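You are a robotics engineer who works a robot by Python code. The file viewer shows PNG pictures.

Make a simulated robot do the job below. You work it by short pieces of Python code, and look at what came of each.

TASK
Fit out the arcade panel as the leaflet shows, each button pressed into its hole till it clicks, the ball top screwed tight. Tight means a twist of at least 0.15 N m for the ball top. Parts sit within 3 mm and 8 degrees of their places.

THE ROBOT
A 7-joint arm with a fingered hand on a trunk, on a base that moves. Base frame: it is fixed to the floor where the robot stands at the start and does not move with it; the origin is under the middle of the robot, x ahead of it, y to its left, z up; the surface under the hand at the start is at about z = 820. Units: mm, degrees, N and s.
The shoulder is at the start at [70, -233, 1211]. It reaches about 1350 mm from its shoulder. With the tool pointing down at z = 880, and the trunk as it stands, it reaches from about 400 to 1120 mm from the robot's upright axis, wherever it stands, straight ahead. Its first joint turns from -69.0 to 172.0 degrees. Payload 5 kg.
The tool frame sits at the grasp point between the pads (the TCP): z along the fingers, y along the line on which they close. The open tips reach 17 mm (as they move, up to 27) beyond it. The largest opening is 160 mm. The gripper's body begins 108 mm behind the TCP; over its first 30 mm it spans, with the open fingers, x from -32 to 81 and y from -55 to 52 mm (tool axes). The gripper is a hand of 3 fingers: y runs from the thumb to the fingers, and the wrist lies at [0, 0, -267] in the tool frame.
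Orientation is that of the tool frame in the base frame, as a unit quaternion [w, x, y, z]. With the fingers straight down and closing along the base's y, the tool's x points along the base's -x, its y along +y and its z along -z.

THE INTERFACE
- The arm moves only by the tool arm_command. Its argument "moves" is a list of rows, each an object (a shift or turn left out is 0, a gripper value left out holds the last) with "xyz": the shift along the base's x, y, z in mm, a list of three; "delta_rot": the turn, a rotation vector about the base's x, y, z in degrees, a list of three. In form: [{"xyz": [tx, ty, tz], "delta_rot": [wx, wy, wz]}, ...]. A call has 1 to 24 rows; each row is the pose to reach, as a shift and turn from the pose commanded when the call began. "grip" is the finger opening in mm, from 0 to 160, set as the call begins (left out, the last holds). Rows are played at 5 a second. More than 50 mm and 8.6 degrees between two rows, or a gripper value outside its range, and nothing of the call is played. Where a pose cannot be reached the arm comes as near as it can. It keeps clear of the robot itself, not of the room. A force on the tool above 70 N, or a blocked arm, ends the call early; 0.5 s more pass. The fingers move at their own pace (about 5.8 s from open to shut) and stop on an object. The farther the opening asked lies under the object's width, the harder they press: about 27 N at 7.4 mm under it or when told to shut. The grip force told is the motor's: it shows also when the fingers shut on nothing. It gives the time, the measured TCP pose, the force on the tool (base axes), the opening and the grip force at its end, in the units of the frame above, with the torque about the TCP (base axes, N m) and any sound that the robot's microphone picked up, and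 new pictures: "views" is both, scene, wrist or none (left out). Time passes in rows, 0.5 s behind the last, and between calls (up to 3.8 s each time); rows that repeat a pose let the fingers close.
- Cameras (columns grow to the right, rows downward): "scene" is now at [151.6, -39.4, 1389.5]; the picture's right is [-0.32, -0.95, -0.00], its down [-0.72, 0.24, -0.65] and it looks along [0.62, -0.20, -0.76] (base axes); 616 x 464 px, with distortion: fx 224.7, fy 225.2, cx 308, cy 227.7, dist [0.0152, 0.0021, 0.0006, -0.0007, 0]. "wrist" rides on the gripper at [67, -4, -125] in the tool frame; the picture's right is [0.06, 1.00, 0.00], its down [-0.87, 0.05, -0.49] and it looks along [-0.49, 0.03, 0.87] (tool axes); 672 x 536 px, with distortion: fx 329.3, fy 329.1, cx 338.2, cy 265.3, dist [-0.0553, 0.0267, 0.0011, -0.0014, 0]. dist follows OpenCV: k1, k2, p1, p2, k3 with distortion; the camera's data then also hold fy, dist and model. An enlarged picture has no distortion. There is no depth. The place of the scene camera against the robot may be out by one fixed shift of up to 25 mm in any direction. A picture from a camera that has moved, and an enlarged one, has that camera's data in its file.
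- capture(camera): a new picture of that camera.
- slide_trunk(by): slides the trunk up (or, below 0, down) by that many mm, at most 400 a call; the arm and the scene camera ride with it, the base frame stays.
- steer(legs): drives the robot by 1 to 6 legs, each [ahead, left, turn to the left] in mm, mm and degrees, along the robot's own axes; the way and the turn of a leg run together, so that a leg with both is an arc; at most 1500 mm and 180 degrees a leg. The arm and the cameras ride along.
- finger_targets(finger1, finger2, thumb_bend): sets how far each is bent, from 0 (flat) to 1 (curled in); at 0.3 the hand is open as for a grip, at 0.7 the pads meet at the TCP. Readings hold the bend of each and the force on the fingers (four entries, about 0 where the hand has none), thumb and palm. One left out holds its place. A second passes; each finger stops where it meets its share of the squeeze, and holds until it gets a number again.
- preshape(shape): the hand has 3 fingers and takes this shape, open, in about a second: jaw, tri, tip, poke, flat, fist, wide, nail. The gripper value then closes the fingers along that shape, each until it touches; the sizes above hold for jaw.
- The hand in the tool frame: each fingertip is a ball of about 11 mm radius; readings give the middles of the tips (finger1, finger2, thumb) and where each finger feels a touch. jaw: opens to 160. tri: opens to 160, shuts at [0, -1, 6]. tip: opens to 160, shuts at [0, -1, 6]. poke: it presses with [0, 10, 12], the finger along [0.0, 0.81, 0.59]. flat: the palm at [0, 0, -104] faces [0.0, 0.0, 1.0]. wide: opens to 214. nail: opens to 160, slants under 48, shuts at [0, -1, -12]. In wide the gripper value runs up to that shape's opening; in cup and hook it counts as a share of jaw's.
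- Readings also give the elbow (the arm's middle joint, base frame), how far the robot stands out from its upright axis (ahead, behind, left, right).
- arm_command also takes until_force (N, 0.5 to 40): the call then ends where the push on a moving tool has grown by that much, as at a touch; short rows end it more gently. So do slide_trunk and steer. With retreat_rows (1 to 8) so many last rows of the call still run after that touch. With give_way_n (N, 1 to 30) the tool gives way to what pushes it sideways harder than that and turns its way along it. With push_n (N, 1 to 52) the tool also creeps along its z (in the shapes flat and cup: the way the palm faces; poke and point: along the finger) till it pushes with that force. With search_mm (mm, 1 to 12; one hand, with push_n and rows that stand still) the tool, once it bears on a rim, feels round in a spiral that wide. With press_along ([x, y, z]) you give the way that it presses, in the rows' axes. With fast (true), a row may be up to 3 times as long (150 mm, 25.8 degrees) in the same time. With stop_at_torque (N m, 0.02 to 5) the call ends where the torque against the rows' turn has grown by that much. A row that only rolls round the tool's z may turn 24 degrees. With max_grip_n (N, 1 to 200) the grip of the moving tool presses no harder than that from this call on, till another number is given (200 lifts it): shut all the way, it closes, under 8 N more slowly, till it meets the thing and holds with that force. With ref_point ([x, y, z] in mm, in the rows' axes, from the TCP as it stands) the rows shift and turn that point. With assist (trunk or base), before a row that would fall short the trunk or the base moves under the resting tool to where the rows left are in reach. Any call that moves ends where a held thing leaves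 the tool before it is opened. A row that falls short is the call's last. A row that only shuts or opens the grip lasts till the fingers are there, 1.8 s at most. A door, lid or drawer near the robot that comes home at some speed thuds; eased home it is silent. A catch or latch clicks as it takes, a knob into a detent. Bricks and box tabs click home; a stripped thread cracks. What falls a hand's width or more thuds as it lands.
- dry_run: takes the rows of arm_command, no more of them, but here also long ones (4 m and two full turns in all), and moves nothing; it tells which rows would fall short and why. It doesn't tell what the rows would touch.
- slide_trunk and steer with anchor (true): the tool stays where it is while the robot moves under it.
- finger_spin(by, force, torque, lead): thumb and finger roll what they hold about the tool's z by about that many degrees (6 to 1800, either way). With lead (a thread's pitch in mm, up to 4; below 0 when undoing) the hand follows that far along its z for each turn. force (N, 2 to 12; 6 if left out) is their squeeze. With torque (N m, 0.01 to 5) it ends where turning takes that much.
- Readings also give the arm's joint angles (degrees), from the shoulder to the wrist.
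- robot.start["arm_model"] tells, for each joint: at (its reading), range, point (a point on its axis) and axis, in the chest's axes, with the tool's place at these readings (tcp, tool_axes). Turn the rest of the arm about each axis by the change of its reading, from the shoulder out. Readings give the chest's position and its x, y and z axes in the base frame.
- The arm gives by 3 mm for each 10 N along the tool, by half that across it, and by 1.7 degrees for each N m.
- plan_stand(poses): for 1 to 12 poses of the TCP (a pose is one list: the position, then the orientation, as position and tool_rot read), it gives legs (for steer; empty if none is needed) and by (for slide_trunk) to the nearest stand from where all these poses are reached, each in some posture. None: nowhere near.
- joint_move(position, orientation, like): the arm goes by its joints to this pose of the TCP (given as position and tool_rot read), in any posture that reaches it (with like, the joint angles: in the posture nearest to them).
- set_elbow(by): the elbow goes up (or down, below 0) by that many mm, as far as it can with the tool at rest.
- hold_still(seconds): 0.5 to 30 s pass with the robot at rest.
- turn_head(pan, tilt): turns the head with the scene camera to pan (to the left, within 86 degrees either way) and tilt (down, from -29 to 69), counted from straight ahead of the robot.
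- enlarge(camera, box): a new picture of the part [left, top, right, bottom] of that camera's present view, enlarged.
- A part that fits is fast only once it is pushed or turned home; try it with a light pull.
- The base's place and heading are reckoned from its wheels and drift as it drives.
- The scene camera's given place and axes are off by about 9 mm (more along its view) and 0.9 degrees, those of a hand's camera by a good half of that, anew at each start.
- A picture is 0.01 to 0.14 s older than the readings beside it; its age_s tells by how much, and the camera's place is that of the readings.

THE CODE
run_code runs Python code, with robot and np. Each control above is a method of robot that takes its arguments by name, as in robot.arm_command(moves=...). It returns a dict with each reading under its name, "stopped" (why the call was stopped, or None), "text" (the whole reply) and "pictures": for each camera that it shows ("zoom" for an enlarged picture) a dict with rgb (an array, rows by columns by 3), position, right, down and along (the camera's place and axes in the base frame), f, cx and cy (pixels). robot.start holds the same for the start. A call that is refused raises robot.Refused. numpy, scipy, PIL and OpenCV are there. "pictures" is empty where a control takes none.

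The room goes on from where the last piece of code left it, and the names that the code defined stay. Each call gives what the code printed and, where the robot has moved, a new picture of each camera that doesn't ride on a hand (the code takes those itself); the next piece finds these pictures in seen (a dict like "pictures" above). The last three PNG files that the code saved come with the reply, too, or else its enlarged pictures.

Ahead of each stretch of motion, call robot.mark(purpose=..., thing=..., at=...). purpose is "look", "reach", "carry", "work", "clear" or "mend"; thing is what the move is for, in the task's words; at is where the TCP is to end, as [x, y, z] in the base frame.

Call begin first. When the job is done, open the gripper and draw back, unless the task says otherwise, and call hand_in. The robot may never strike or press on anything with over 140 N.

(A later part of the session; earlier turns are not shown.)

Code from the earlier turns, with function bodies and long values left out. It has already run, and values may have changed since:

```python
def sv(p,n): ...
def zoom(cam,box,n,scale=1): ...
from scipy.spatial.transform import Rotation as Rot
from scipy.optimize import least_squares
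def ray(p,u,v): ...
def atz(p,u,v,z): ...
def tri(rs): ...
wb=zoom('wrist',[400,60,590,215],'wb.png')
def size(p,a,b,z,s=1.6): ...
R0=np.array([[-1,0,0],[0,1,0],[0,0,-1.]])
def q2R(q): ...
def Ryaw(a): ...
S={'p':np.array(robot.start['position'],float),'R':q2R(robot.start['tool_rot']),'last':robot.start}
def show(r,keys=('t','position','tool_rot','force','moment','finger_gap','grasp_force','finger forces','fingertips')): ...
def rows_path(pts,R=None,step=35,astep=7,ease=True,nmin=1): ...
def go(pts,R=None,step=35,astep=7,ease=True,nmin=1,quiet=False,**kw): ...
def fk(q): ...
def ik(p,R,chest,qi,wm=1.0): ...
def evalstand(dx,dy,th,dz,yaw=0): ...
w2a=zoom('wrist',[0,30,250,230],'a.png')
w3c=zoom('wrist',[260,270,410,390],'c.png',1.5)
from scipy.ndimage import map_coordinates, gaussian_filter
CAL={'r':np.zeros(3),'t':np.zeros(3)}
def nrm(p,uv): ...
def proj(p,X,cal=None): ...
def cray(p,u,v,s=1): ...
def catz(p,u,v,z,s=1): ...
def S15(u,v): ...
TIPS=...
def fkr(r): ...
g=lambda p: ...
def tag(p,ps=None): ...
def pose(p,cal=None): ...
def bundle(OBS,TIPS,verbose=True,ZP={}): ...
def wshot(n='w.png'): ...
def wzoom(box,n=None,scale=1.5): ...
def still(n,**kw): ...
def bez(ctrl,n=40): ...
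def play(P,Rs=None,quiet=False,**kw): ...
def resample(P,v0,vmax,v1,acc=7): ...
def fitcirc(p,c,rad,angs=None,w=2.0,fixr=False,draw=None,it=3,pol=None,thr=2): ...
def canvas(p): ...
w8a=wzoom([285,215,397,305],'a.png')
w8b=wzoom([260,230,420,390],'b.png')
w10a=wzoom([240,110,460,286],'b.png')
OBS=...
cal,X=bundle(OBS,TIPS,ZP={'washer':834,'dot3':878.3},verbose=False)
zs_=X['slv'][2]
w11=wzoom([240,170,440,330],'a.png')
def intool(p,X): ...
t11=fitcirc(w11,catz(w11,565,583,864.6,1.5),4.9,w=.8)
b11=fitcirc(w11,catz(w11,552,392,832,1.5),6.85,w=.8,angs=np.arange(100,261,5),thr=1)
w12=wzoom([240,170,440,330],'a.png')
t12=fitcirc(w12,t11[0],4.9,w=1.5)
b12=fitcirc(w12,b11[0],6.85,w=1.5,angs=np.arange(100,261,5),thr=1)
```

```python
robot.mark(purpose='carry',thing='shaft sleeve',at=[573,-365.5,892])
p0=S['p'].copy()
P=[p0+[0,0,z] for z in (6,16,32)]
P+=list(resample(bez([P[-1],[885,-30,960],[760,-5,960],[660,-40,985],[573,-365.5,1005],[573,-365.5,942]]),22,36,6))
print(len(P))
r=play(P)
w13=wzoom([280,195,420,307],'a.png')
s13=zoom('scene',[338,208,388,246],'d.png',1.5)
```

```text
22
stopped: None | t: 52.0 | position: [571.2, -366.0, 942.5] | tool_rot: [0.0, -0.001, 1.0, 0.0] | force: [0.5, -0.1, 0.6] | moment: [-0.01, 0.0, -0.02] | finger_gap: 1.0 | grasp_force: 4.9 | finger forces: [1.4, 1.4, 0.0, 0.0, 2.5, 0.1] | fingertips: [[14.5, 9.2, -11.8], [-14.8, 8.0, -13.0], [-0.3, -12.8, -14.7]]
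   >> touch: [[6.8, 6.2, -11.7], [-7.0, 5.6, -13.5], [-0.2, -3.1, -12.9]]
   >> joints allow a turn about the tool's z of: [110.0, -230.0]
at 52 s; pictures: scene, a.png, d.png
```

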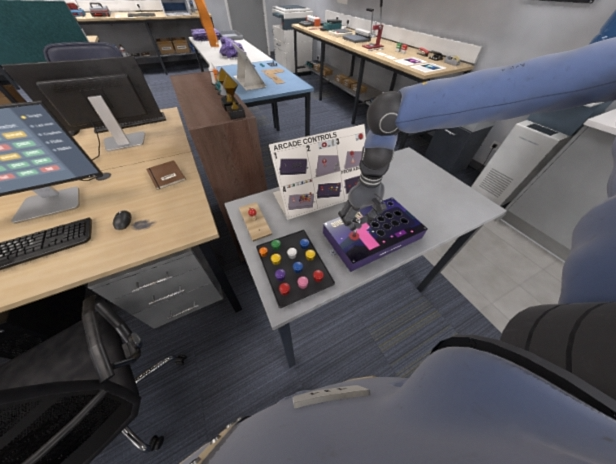

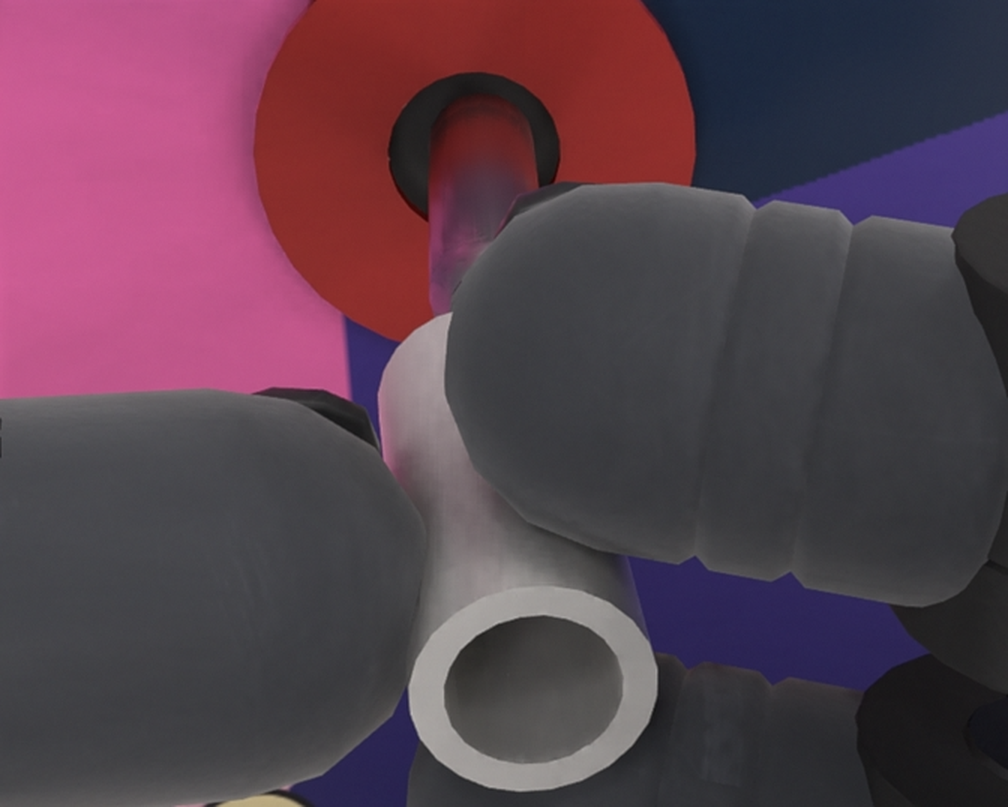

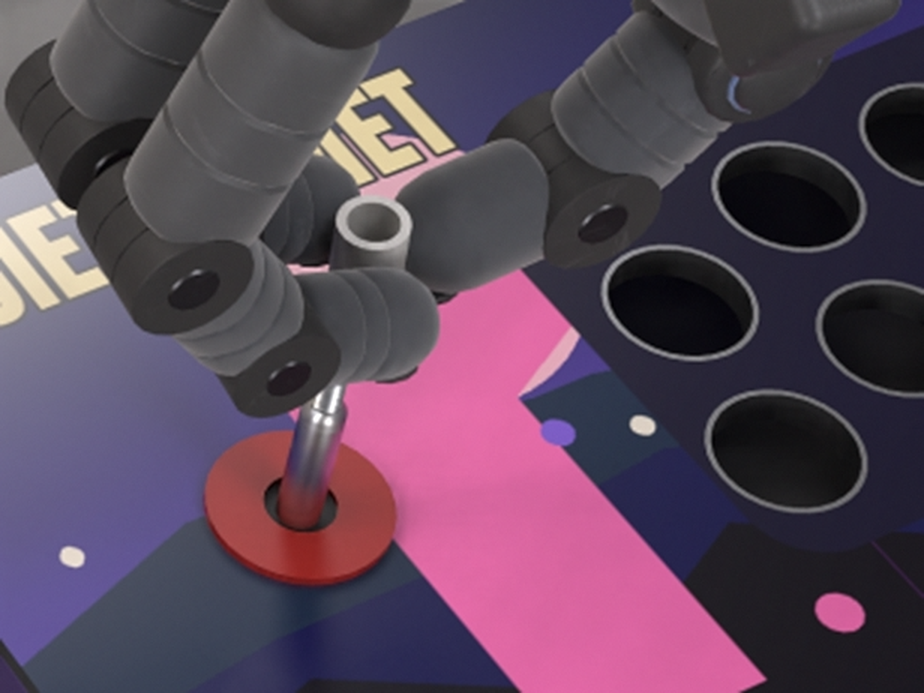

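```python
im,dr=canvas(w13); tz=w13['TP'][2]
for dz in (20.2,21.2):
    t=fitcirc(w13,catz(w13,534,689,tz+dz,1.5),4.9,w=.6,draw=dr); b=fitcirc(w13,catz(w13,480,398,tz+dz-32.6,1.5),6.82,w=.7,angs=np.arange(200,276,3),fixr=True,draw=dr)
    print(t,b)
print('washer',fitcirc(w13,catz(w13,474,153,880.3,1.5),7.4,np.arange(90,271,5),w=1,draw=dr))
print('shaft',fitcirc(w13,catz(w13,481,143,878.4,1.5),4.45,np.arange(110,251,5),w=.6,thr=.5,fixr=True,draw=dr))
print(w13['TP'],Rot.from_matrix(w13['TR']@R0.T).as_rotvec(degrees=True))
im.save('a.png')
```

```text
(array([ 573.72, -361.57,  961.76]), 4.95, 0.077, 72) (array([ 572.43, -364.06,  929.16]), 6.82, 0.029, 26)
(array([ 573.05, -361.67,  962.76]), 4.91, 0.076, 72) (array([ 571.95, -364.08,  930.16]), 6.82, 0.03, 26)
washer (array([ 573.64, -363.49,  880.3 ]), 7.35, 0.016, 37)
shaft (array([ 573.29, -362.9 ,  878.4 ]), 4.45, 0.015, 29)
[ 572.18 -365.84  941.56] [0.02 0.12 0.08]
at 52 s; pictures: a.png
```

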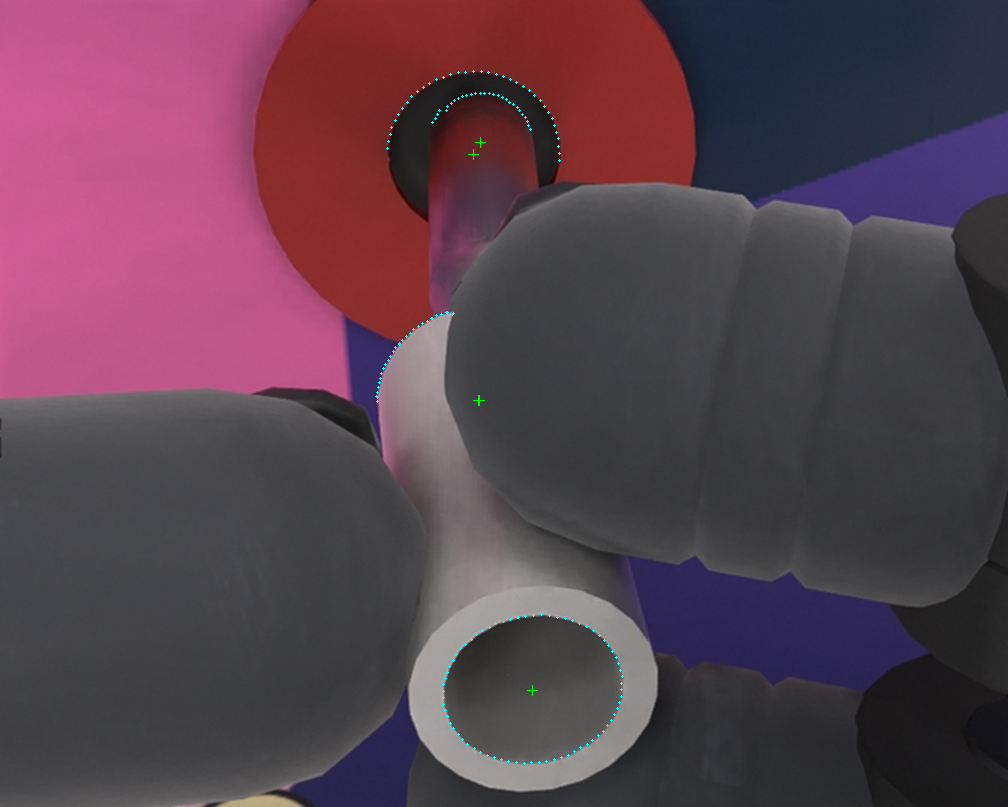

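```python
dR=Rot.from_rotvec([4.3,-0.8,0],degrees=True).as_matrix()
off=np.array([572.1,-364.07,929.86])-w13['TP']; off2=dR@off
xy=S['p'][:2]+np.array([573.3,-362.85])-(w13['TP']+off2)[:2]; print(xy,off2)
Rs=dR@R0
zl_=[938,934,931,928,925,923,921,918,914,909,904,899,895,893]
r=play([[*xy,z] for z in zl_],Rs=[Rot.from_rotvec([2.5,-0.5,0],degrees=True).as_matrix()@R0]+[Rs]*(len(zl_)-1),until_force=2.5)
S['R']=Rs; S['p'][:2]=xy
w14=wzoom([270,185,430,313],'a.png')
s13=zoom('scene',[338,208,388,246],'d.png',1.5)
```

```text
[ 574.04 -365.15] [  0.08   2.64 -11.54]
stopped: None | t: 55.1 | position: [573.9, -364.3, 892.6] | tool_rot: [0.005, -0.002, 0.999, 0.04] | force: [-0.1, 0.3, -0.2] | moment: [0.01, 0.03, -0.02] | finger_gap: 1.0 | grasp_force: 4.5 | finger forces: [1.5, 1.5, 0.0, 0.0, 2.4, 0.0] | fingertips: [[14.5, 9.2, -11.8], [-14.8, 8.0, -13.0], [-0.3, -12.8, -14.7]]
   >> touch: [[6.0, 6.7, -12.1], [-6.7, 6.9, -13.2], [-0.1, -2.2, -12.4]]
   >> joints allow a turn about the tool's z of: [110.0, -230.0]
at 55 s; pictures: scene, a.png, d.png
```

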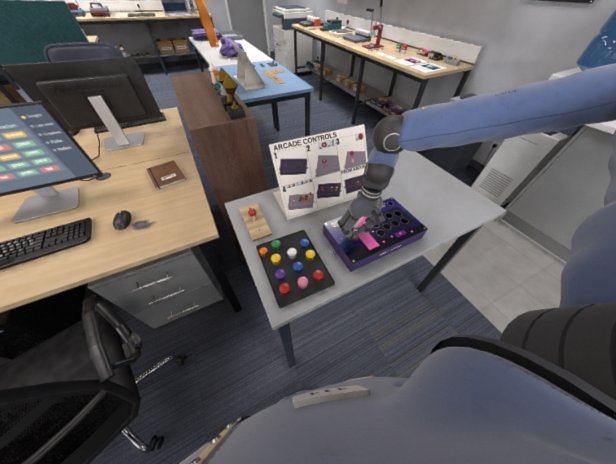

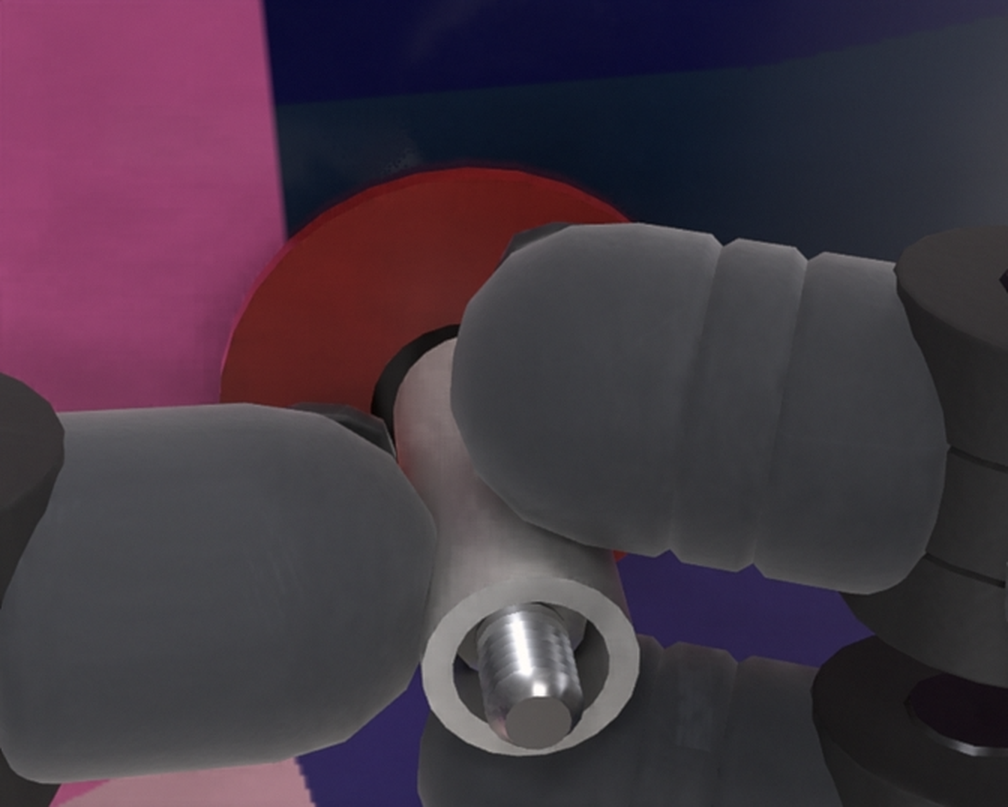

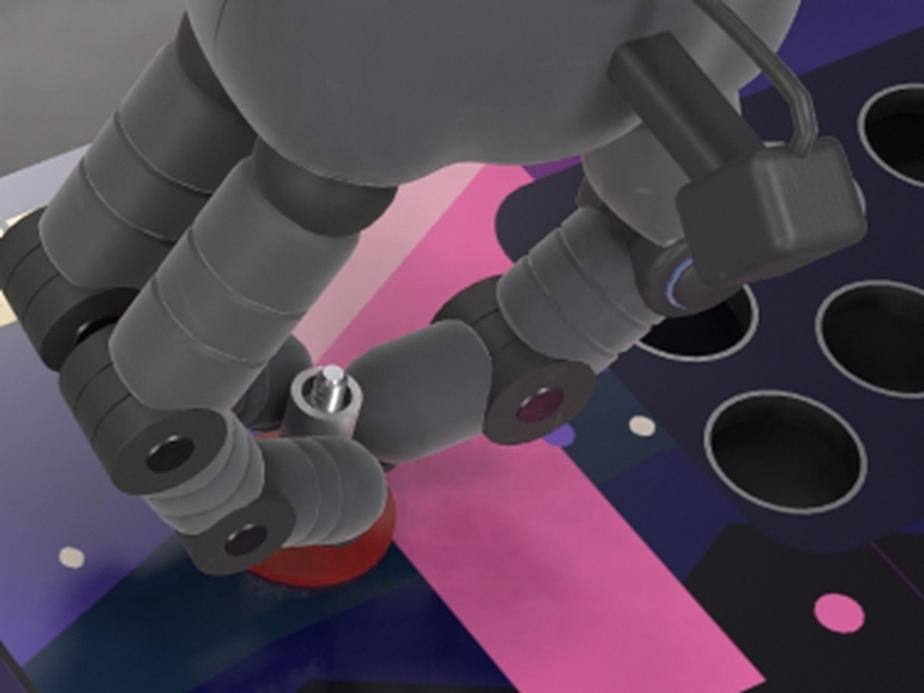

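```python
xy=xy+[0.1,-0.7]
r=play([[*xy,z] for z in (893,892,891,890,889,888.3)],until_force=2)
S['p'][:2]=xy
w15=wzoom([270,185,430,313],'a.png')
s13=zoom('scene',[338,208,388,246],'d.png',1.5)
```

```text
stopped: stopped in row 6: the force on the tool changed by as much as was asked; the commanded pose now lies on the row's line, as far along as the tool got | t: 57.3 | position: [573.8, -366.2, 888.9] | tool_rot: [0.006, -0.001, 0.999, 0.04] | force: [-0.7, 0.2, 0.2] | moment: [0.0, -0.03, 0.0] | finger_gap: 0.4 | grasp_force: 4.8 | finger forces: [1.7, 2.2, 0.1, 0.0, 2.7, 0.0] | fingertips: [[14.5, 9.2, -11.8], [-14.8, 8.0, -13.0], [-0.3, -12.8, -14.7]]
   >> touch: [[6.1, 6.1, -12.1], [-7.4, 6.6, -12.5], [0.0, -1.4, -13.3]]
   >> joints allow a turn about the tool's z of: [110.0, -230.0]
   >> stopped in row 6: the force on the tool changed by as much as was asked; the commanded pose now lies on the row's line, as far along as the tool got
at 57 s; pictures: scene, a.png, d.png
```

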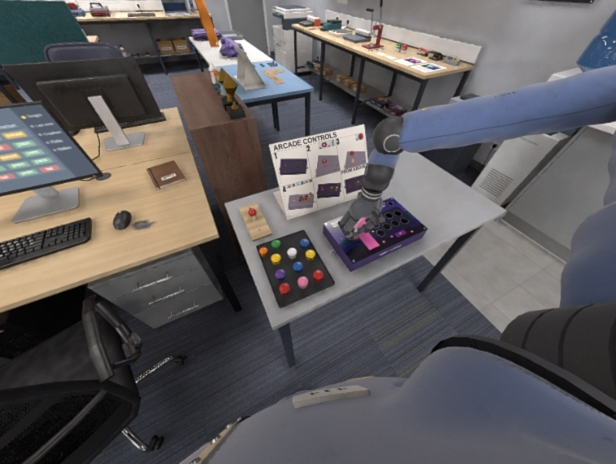

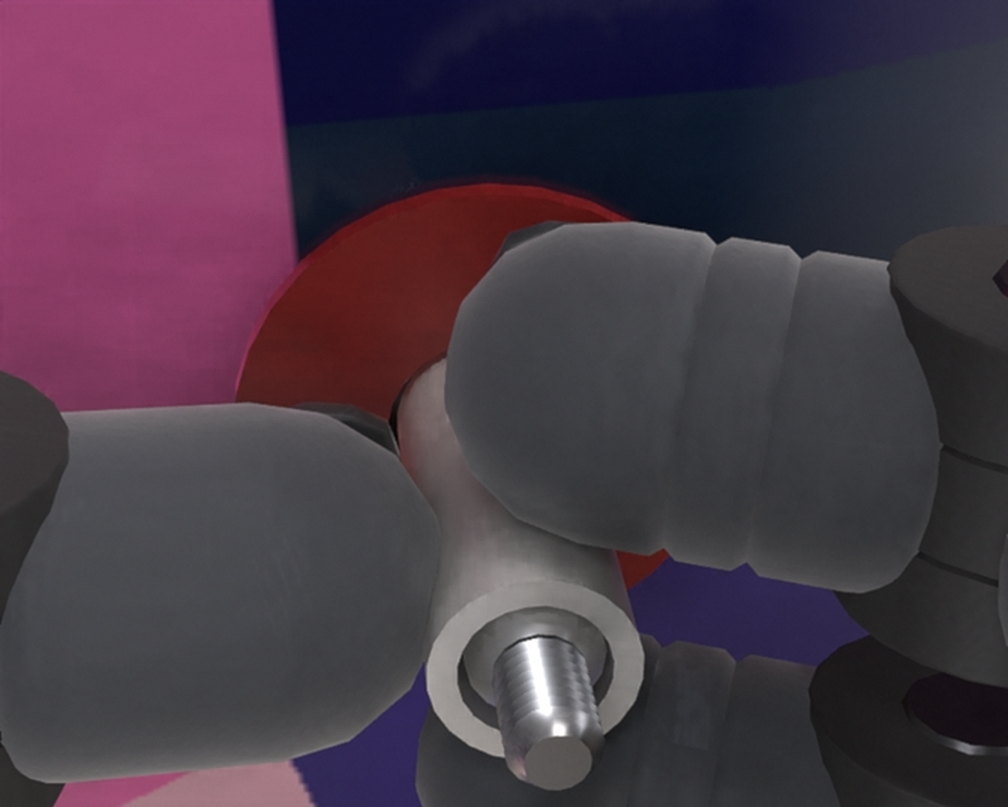

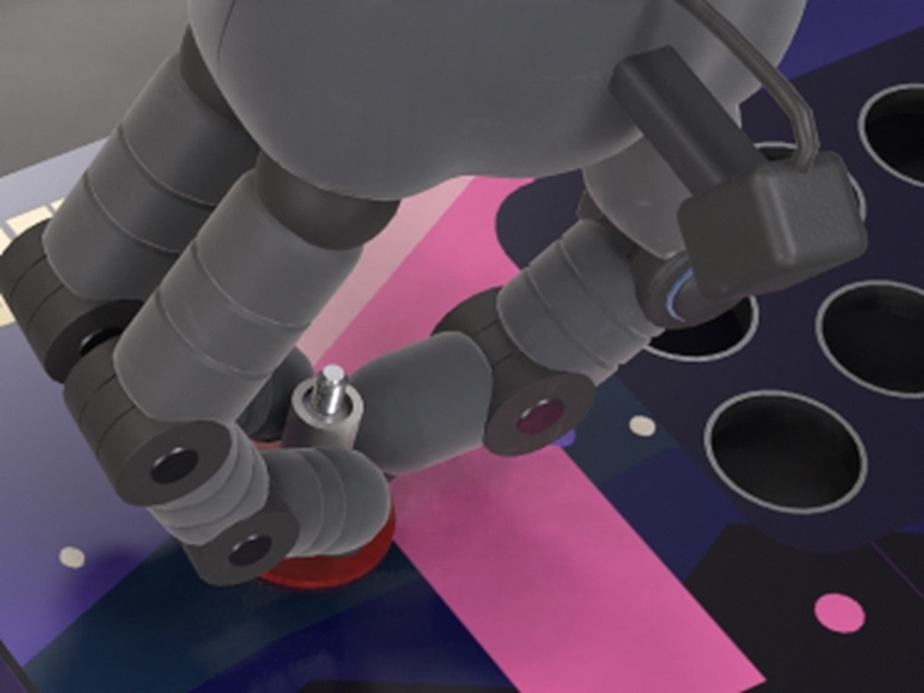

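```python
robot.mark(purpose='clear',thing='shaft sleeve',at=[574,-365,935])
S['p'][2]=889.2
r=play([S['p']],grip=14,quiet=True)
w16=wzoom([270,195,430,323],'a.png')
p0=S['p'].copy()
robot.mark(purpose='reach',thing='ball top',at=[844.2,-34.6,834.5])
P=[p0+[0,0,z] for z in (6,22,46)]
P+=list(resample(bez([P[-1],[574,-365,1000],[650,-50,980],[740,-10,950],[844,-34,940],[844.2,-34.6,880]]),28,38,6))
Rs_=[Rot.from_rotvec(np.array([4.3,-0.8,0])*np.clip((10-i)/8,0,1),degrees=True).as_matrix()@R0 for i in range(len(P))]
r=play(P,Rs=Rs_,grip=44)
w17=wzoom([240,150,440,310],'b.png')
s17=zoom('scene',[340,215,375,245],'d.png',1.5)
```

```text
stopped: None | t: 62.5 | position: [843.4, -34.1, 880.6] | tool_rot: [-0.001, 0.001, 1.0, 0.001] | force: [-0.5, 0.4, 0.0] | moment: [-0.01, -0.01, 0.0] | finger_gap: 46.5 | grasp_force: 0.1 | finger forces: [0.0, 0.0, 0.0, 0.1, 0.1, 0.0] | fingertips: [[14.6, 31.8, -10.8], [-14.4, 33.4, -10.8], [-0.7, -34.6, -12.6]]
   >> joints allow a turn about the tool's z of: [110.0, -250.0]
at 63 s; pictures: scene, a.png, b.png, d.png
```

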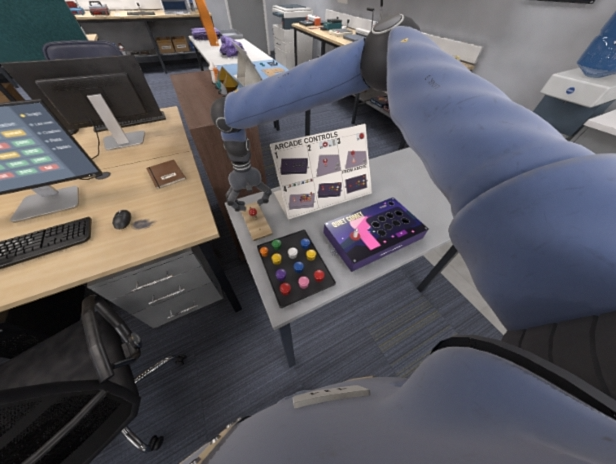

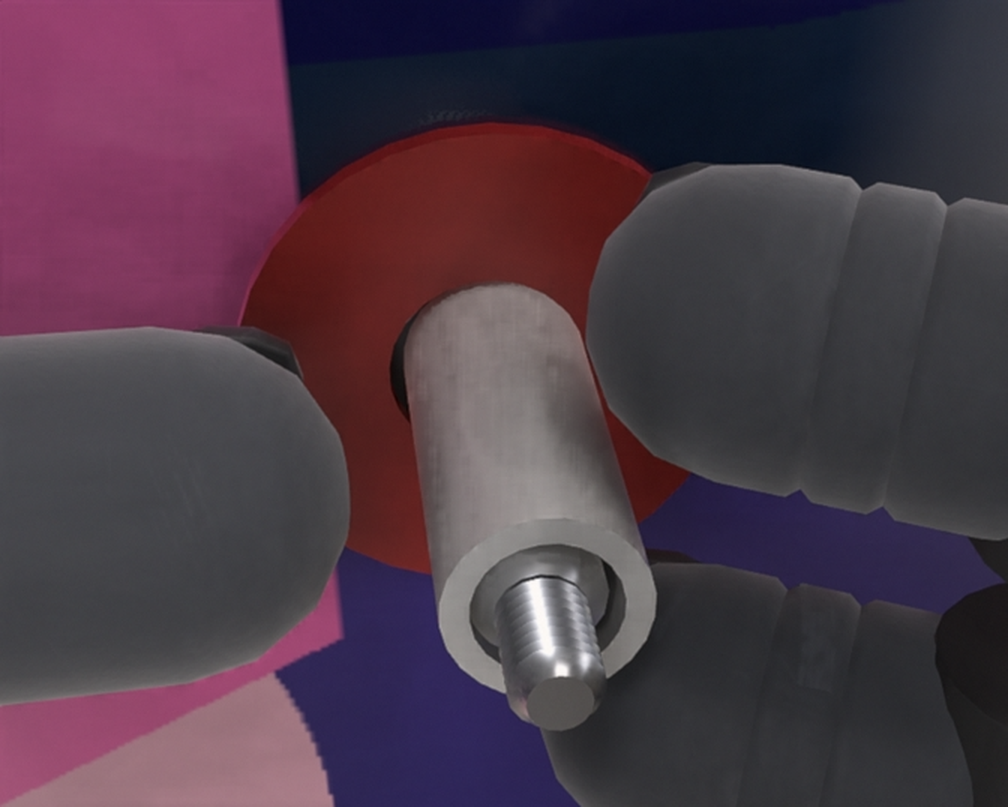

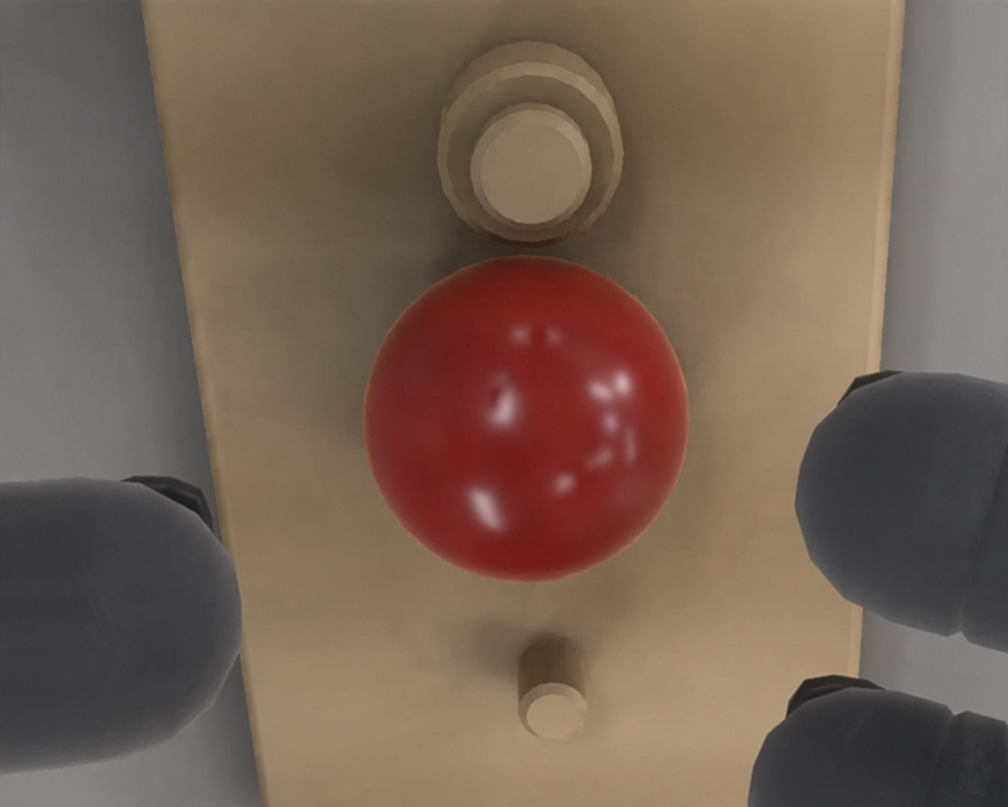

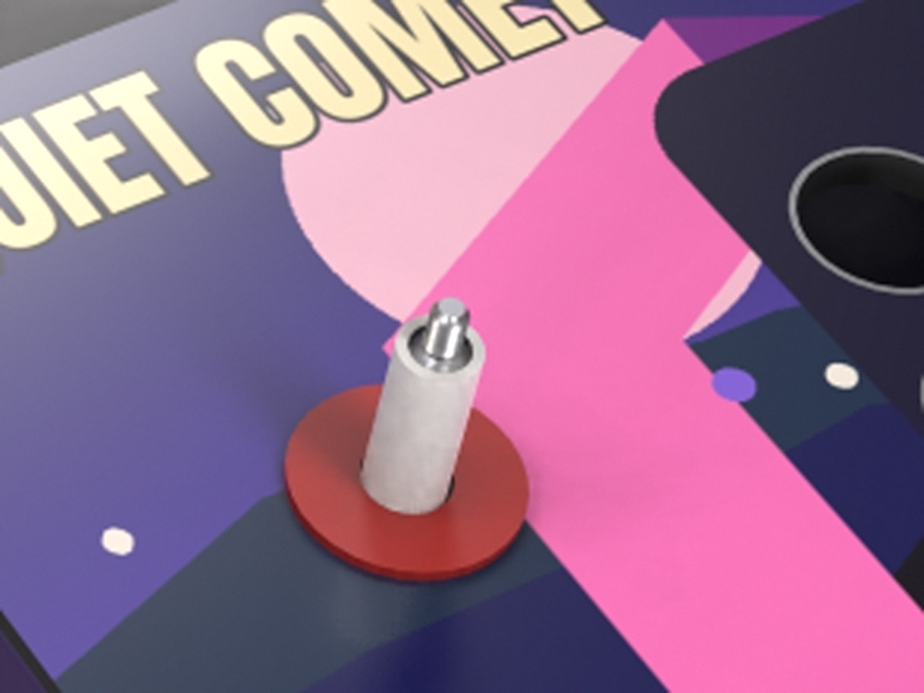

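```python
def fitball(p,uv,rpx,angs=None,w=12,s=1.5,draw=None):
    im=gaussian_filter(p['rgb'].astype(float),(0.7,0.7,0)); red=im[...,0]-1.6*im[...,1]
    c=np.array(uv)/s; rpx=rpx/s; E=[]
    for a in np.radians(np.arange(0,360,4) if angs is None else np.array(angs)):
        t=np.linspace(-w,w,8*w+1); P=c+np.outer(rpx+t,[np.cos(a),np.sin(a)])
        v=map_coordinates(red,[P[:,1],P[:,0]],order=1); d=-np.gradient(gaussian_filter(v,2)); i=d.argmax()
        if d[i]>0.8: E.append(P[i])
    D=nrm(p,E); c0=nrm(p,c)[0]
    def f(x):
        d=np.r_[x[:2],1]; d/=np.linalg.norm(d); return (np.arccos(D@d)-x[2])*p['f']
    so=least_squares(f,[c0[0]/c0[2],c0[1]/c0[2],rpx/p['f']],loss='cauchy',f_scale=0.5,x_scale=1e-3)
    d=np.r_[so.x[:2],1]; d/=np.linalg.norm(d); o,Rc=pose(p)
    if draw is not None:
        for u,v in E: draw.ellipse([u*1.5-1,v*1.5-1,u*1.5+1,v*1.5+1],fill=(0,255,255))
    return o,Rc@d,np.sin(so.x[2]),np.median(np.abs(so.fun))
BS=[fitball(w17,(526,418),163),fitball(w10a,(436,178),152),fitball(w3c,(491,281),174)]
for o,d,sa,e in BS: print(o+d*17.5/sa,e,'| r if z=847:',sa*(847-o[2])/d[2],o+d*(847-o[2])/d[2])
o,d,sa,e=BS[0]; bc=o+d*(847-o[2])/d[2]
tg=S['p']+(bc-w17['TP'])+[0,-1.7,0]; tg[2]=834.6; print(tg)
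assert np.linalg.norm(tg[:2]-S['p'][:2])<2.5
r=play([[tg[0],tg[1],z] for z in (872,858,845,837,834.6)],grip=41)
w18=wzoom([240,180,440,340],'a.png')
```

```text
[845.28 -33.   845.02] 0.1654890094055867 | r if z=847: 17.288640054685377 [844.4 -33.1 847. ]
[844.99 -33.08 845.11] 0.14049304279063446 | r if z=847: 17.320094064726675 [844.66 -33.08 847.  ]
[844.64 -33.51 845.38] 0.2554314148888607 | r if z=847: 17.340720105882 [843.39 -33.56 847.  ]
[844.52 -35.21 834.6 ]
stopped: None | t: 63.8 | position: [845.1, -34.8, 834.5] | tool_rot: [0.0, 0.001, 1.0, 0.002] | force: [1.1, 0.4, -0.1] | moment: [0.02, -0.01, 0.02] | finger_gap: 40.4 | grasp_force: 0.0 | finger forces: [0.1, 0.0, 0.1, 0.1, 0.1, 0.1] | fingertips: [[14.6, 31.7, -12.7], [-14.8, 31.2, -10.4], [-0.3, -33.0, -12.8]]
   >> joints allow a turn about the tool's z of: [110.0, -250.0]
at 64 s; pictures: scene, a.png
```

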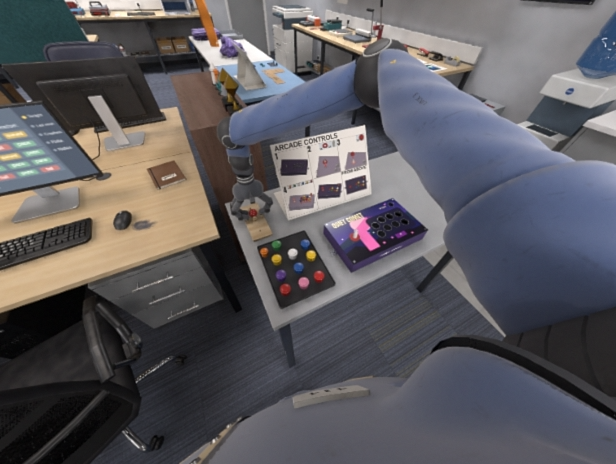

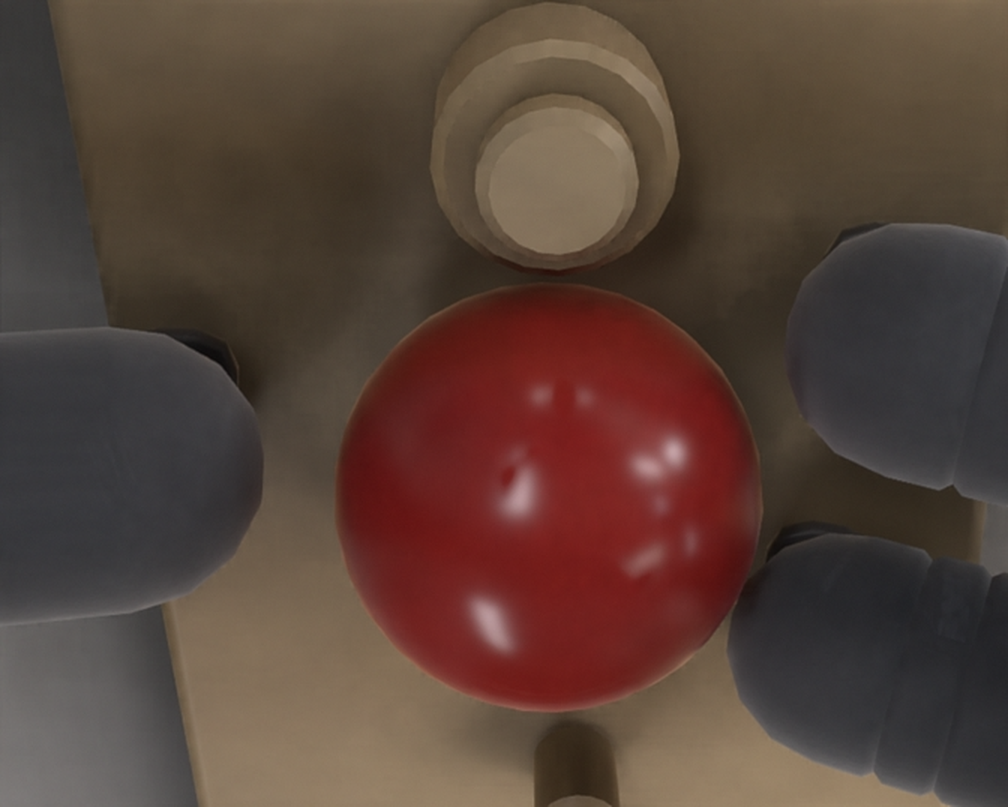

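```python
o,d,sa,e=fitball(w18,(549,497),214)
for rr in (17.3,17.5): print(o+d*rr/sa,intool(w18,o+d*rr/sa),e)
print(tri([(b[0],b[1]) for b in BS]+[(o,d)]))
print(proj(w18,[w18['TP']+w18['TR']@np.array(t) for t in S['last']['fingertips']])*1.5)
```

```text
[844.01 -32.78 848.55] [  0.56   2.   -14.31] 0.24951926548244496
[844.83 -32.68 847.22] [ -0.27   2.11 -12.99] 0.24951926548244496
(array([844.94, -33.06, 845.85]), [0.034476013374670586, 0.08152536946445427, 0.698933288005234, 0.7805926567767281])
[[934.08 358.97]
 [855.38 638.72]
 [122.14 468.02]]
at 64 s; pictures: none, as the robot has not moved
```

```python
r=play([S['p']+[0.3,0,-0.3]]*6,grip=0,max_grip_n=7)
w19=wzoom([240,180,440,340],'a.png')
o,d,sa,e=fitball(w19,(549,497),214)
print(o+d*17.5/sa,intool(w19,o+d*17.5/sa),e)
```

```text
stopped: None | t: 66.1 | position: [843.9, -34.3, 833.0] | tool_rot: [0.001, 0.001, 1.0, 0.001] | force: [0.6, -0.1, 0.3] | moment: [-0.02, -0.02, -0.02] | finger_gap: 23.8 | grasp_force: 6.4 | finger forces: [2.3, 3.1, 0.1, 0.0, 5.4, 0.1] | fingertips: [[15.3, 23.3, -11.9], [-15.0, 21.1, -11.6], [-0.3, -26.4, -12.8]]
   >> mean force: [0.24, 0.07, -0.11]
   >> touch: [[11.4, 14.3, -10.9], [-11.4, 12.6, -11.6], [1.7, -16.0, -12.9]]
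   >> joints allow a turn about the tool's z of: [110.0, -250.0]
[844.42 -34.8  846.36] [  0.13   0.35 -12.79] 0.5603077721815273
at 66 s; pictures: scene, a.png
```

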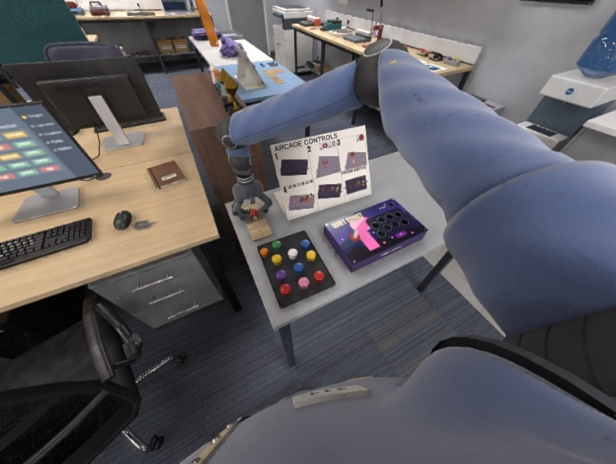

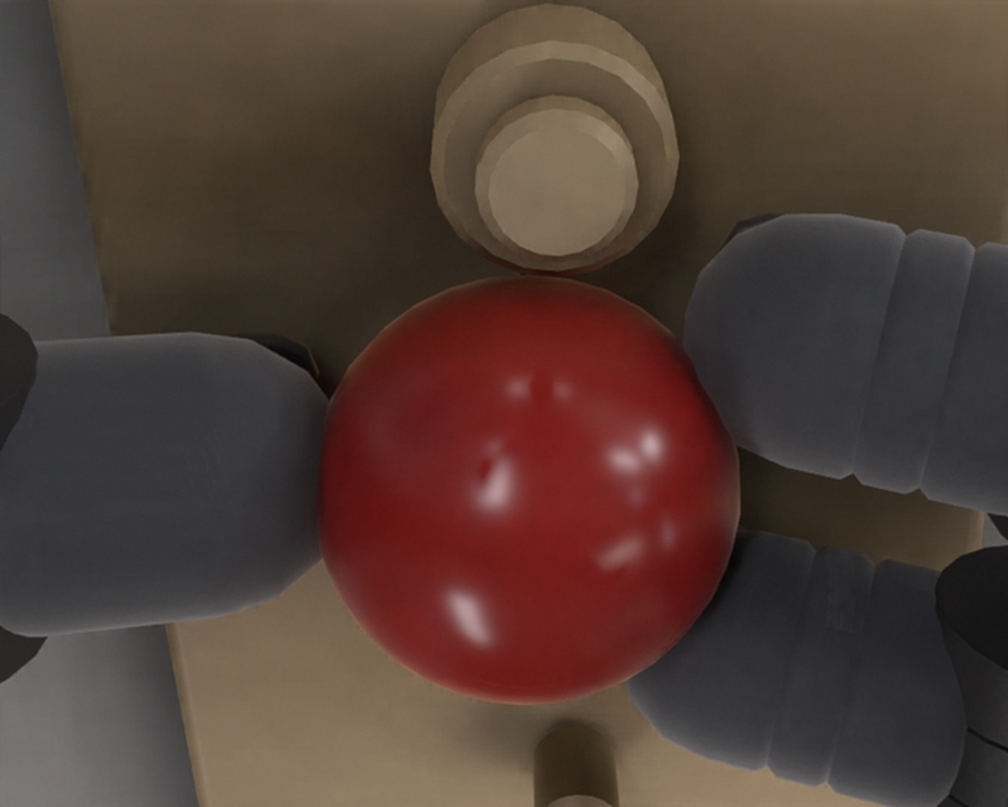

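```python
robot.mark(purpose='carry',thing='ball top',at=[573.3,-362.6,922])
p0=S['p'].copy()
P=[p0+[0,0,z] for z in (6,18,36)]
P+=list(resample(bez([P[-1],[845,-35,950],[740,-10,960],[650,-50,985],[573.3,-362.4,995],[573.3,-362.4,931]]),22,30,6))
n=len(P); print(n)
yw=np.clip(np.arange(n)-1,0,None)/(n-2)*180
Rs_=[Ryaw(a*0.9999) for a in yw]
rows=[{'xyz':(np.array(p)-S['p']).tolist(),'delta_rot':[0,0,float(a)]} for p,a in zip(P,yw)]
t=robot.dry_run(moves=rows)['text']; print(t)
assert n<=24 and 180/(n-2)<8.6 and 'would fall short' not in t
r=robot.arm_command(moves=rows); S['last']=r; S['p']=np.array(P[-1]); S['R']=Ryaw(180); S['yaw']=180; show(r); print(r['joint angles'])
w20=wzoom([245,170,445,330],'a.png')
s17=zoom('scene',[338,208,388,246],'d.png',1.5)
```

```text
23
every row is in reach
fingertips at the last pose, as now bent (base frame): [[588.0, -385.0, 943.0], [558.0, -383.0, 942.0], [573.0, -336.0, 944.0]]
stopped: None | t: 71.1 | position: [573.2, -359.5, 931.1] | tool_rot: [0.0, 1.0, 0.002, -0.002] | force: [0.2, 0.2, -1.3] | moment: [0.05, 0.02, 0.02] | finger_gap: 23.8 | grasp_force: 7.0 | finger forces: [2.8, 3.4, 0.0, 0.0, 6.1, 0.1] | fingertips: [[15.3, 21.9, -11.8], [-15.0, 20.7, -12.3], [-0.3, -26.4, -12.8]]
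   >> touch: [[10.7, 14.7, -11.9], [-10.9, 12.6, -11.7], [1.3, -15.6, -13.2]]
   >> joints allow a turn about the tool's z of: [290.0, -50.0]
[114.7, 58.4, -129.3, 127.6, -68.4, -0.5, -115.5]
at 71 s; pictures: scene, a.png, d.png
```

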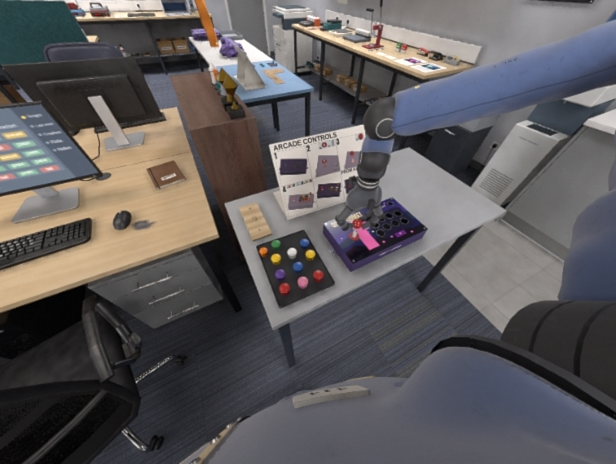

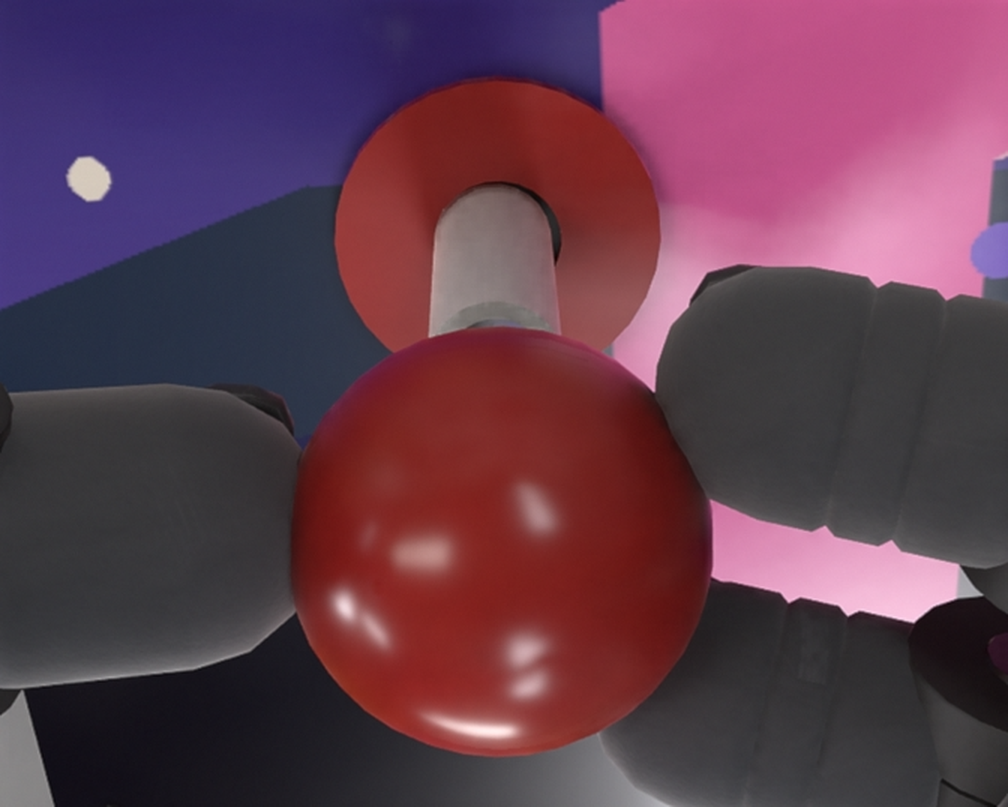

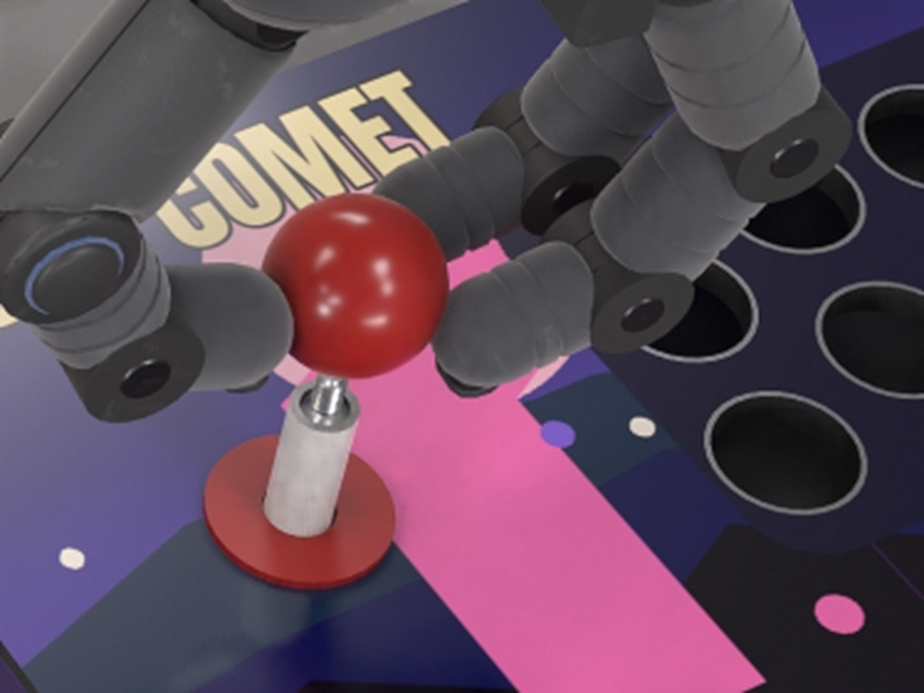

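```python
w20b=wzoom([400,40,672,258],'b.png')
OBS+=[('dot',20,w20,S15(89,178.5)),('pinkc',20,w20,S15(599,12)),('pinkc',0,wb,(210,264)),('pinkc',2,w2a,(476,278)),('pinkc',8,w8b,S15(390,423))]
print('before',catz(w20,89,178.5,878.3,1.5),X['dot'])
cal,X=bundle(OBS,TIPS,ZP={'washer':834,'dot3':878.3,'dot':878.3,'pinkc':878.3},verbose=False); CAL.update(cal); print(CAL)
for k in ('dot','pinkc','shaft','disc'): print(k,X[k])
dd=(catz(w20,89,178.5,X['dot'][2],1.5)-X['dot']+catz(w20,599,12,X['pinkc'][2],1.5)-X['pinkc'])/2; print('view shift',dd)
im,dr=canvas(w20)
o,d,sa,e=fitball(w20,(502,541),213,angs=list(range(65,160,3))+list(range(215,312,3)),draw=dr); bc=o+d*17.5/sa; print('ball',bc,intool(w20,bc),e)
print('washer',fitcirc(w20,catz(w20,498,236,880.3,1.5),18.9,np.arange(-100,101,5),w=1,draw=dr))
print('sleeve top',fitcirc(w20,catz(w20,495,366,911,1.5),6.85,np.arange(-50,51,5),w=.7,fixr=True,draw=dr,thr=1))
print(w20['TP'],S['p']); im.save('a.png')
```

```text
before [ 577.76 -314.37  878.3 ] [ 577.56 -315.08  878.2 ]
{'r': array([-0.27,  0.16, -0.6 ]), 't': array([-2.07, -2.27, -5.8 ])}
dot [ 577.59 -314.86  878.45]
pinkc [ 600.51 -371.59  877.73]
shaft [ 573.65 -362.1   920.49]
disc [ 573.48 -362.12  878.35]
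view shift [0.32 0.18 0.  ]
ball [ 573.98 -361.96  944.91] [  0.71   0.43 -13.87] 0.23044831322846465
washer (array([ 574.58, -362.24,  880.3 ]), 18.87, 0.063, 41)
sleeve top (array([ 573.52, -361.96,  911.  ]), 6.85, 0.031, 21)
[ 573.2  -361.47  931.05] [ 573.3 -362.4  931. ]
at 71 s; pictures: b.png, a.png
```

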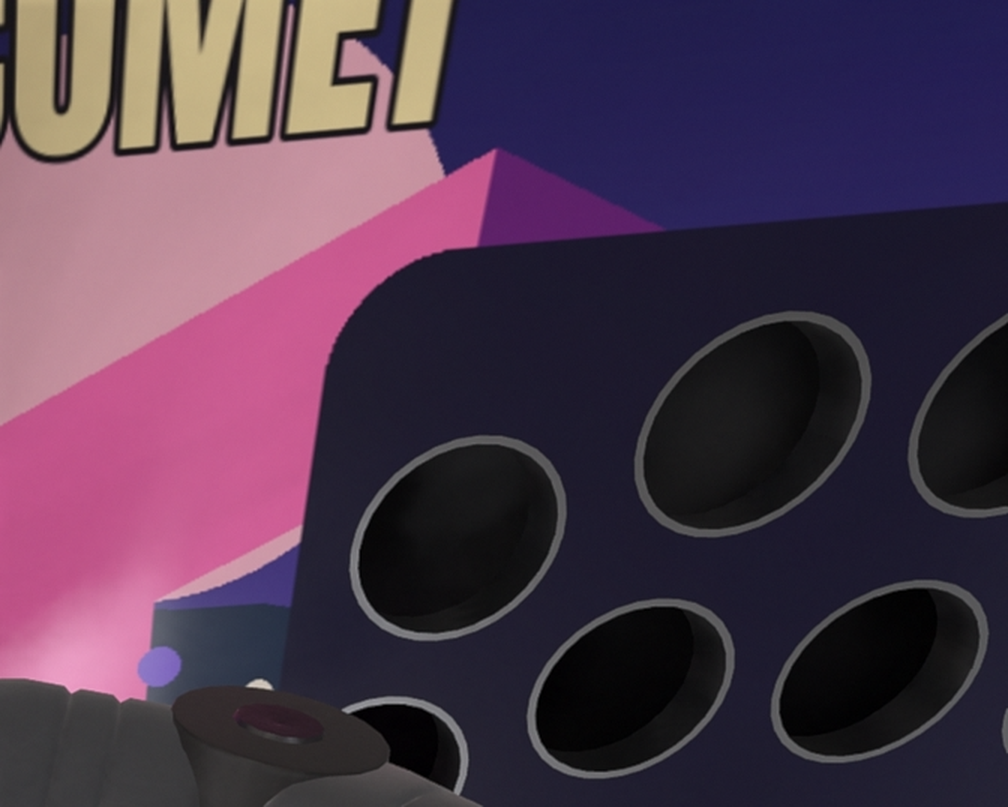

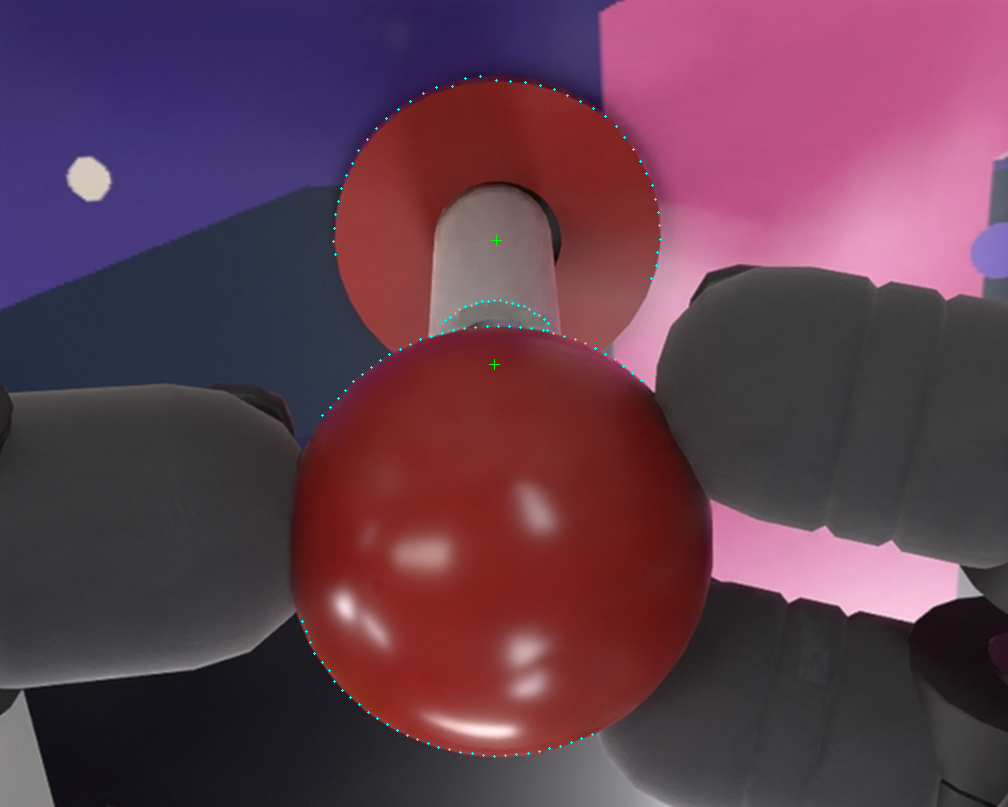

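```python
xy=S['p'][:2].copy()
r=play([[*xy,z] for z in (927,924.5,923,922,921,920,919,918,917,916,915,914)],until_force=2.5)
S['p'][:2]=xy
def ballshot(n='a.png'):
    w=wzoom([245,170,445,330],n)
    o,d,sa,e=fitball(w,(502,541),213,angs=list(range(65,160,3))+list(range(215,312,3)),w=16); bc=o+d*17.5/sa; print('ball',bc,'in tool',intool(w,bc),round(e,2)); return w,bc
w21,bc=ballshot()
s21=zoom('scene',[338,208,388,246],'d.png',1.5)
```

```text
stopped: stopped in row 8: the force on the tool changed by as much as was asked; the commanded pose now lies on the row's line, as far along as the tool got | t: 73.1 | position: [574.0, -361.3, 921.8] | tool_rot: [-0.001, 1.0, 0.0, -0.002] | force: [0.5, 0.4, -0.5] | moment: [0.02, 0.06, -0.01] | finger_gap: 24.2 | grasp_force: 7.1 | finger forces: [2.8, 3.7, 0.0, 0.0, 6.5, 0.0] | fingertips: [[15.3, 21.9, -11.8], [-14.7, 20.2, -12.2], [-0.3, -26.4, -12.8]]
   >> touch: [[11.2, 15.2, -11.6], [-10.3, 12.6, -11.9], [1.5, -16.2, -13.0]]
   >> joints allow a turn about the tool's z of: [290.0, -50.0]
   >> stopped in row 8: the force on the tool changed by as much as was asked; the commanded pose now lies on the row's line, as far along as the tool got
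ball [ 574.36 -362.64  936.02] in tool [  0.72   0.32 -14.09] 0.24
at 73 s; pictures: scene, a.png, d.png
```

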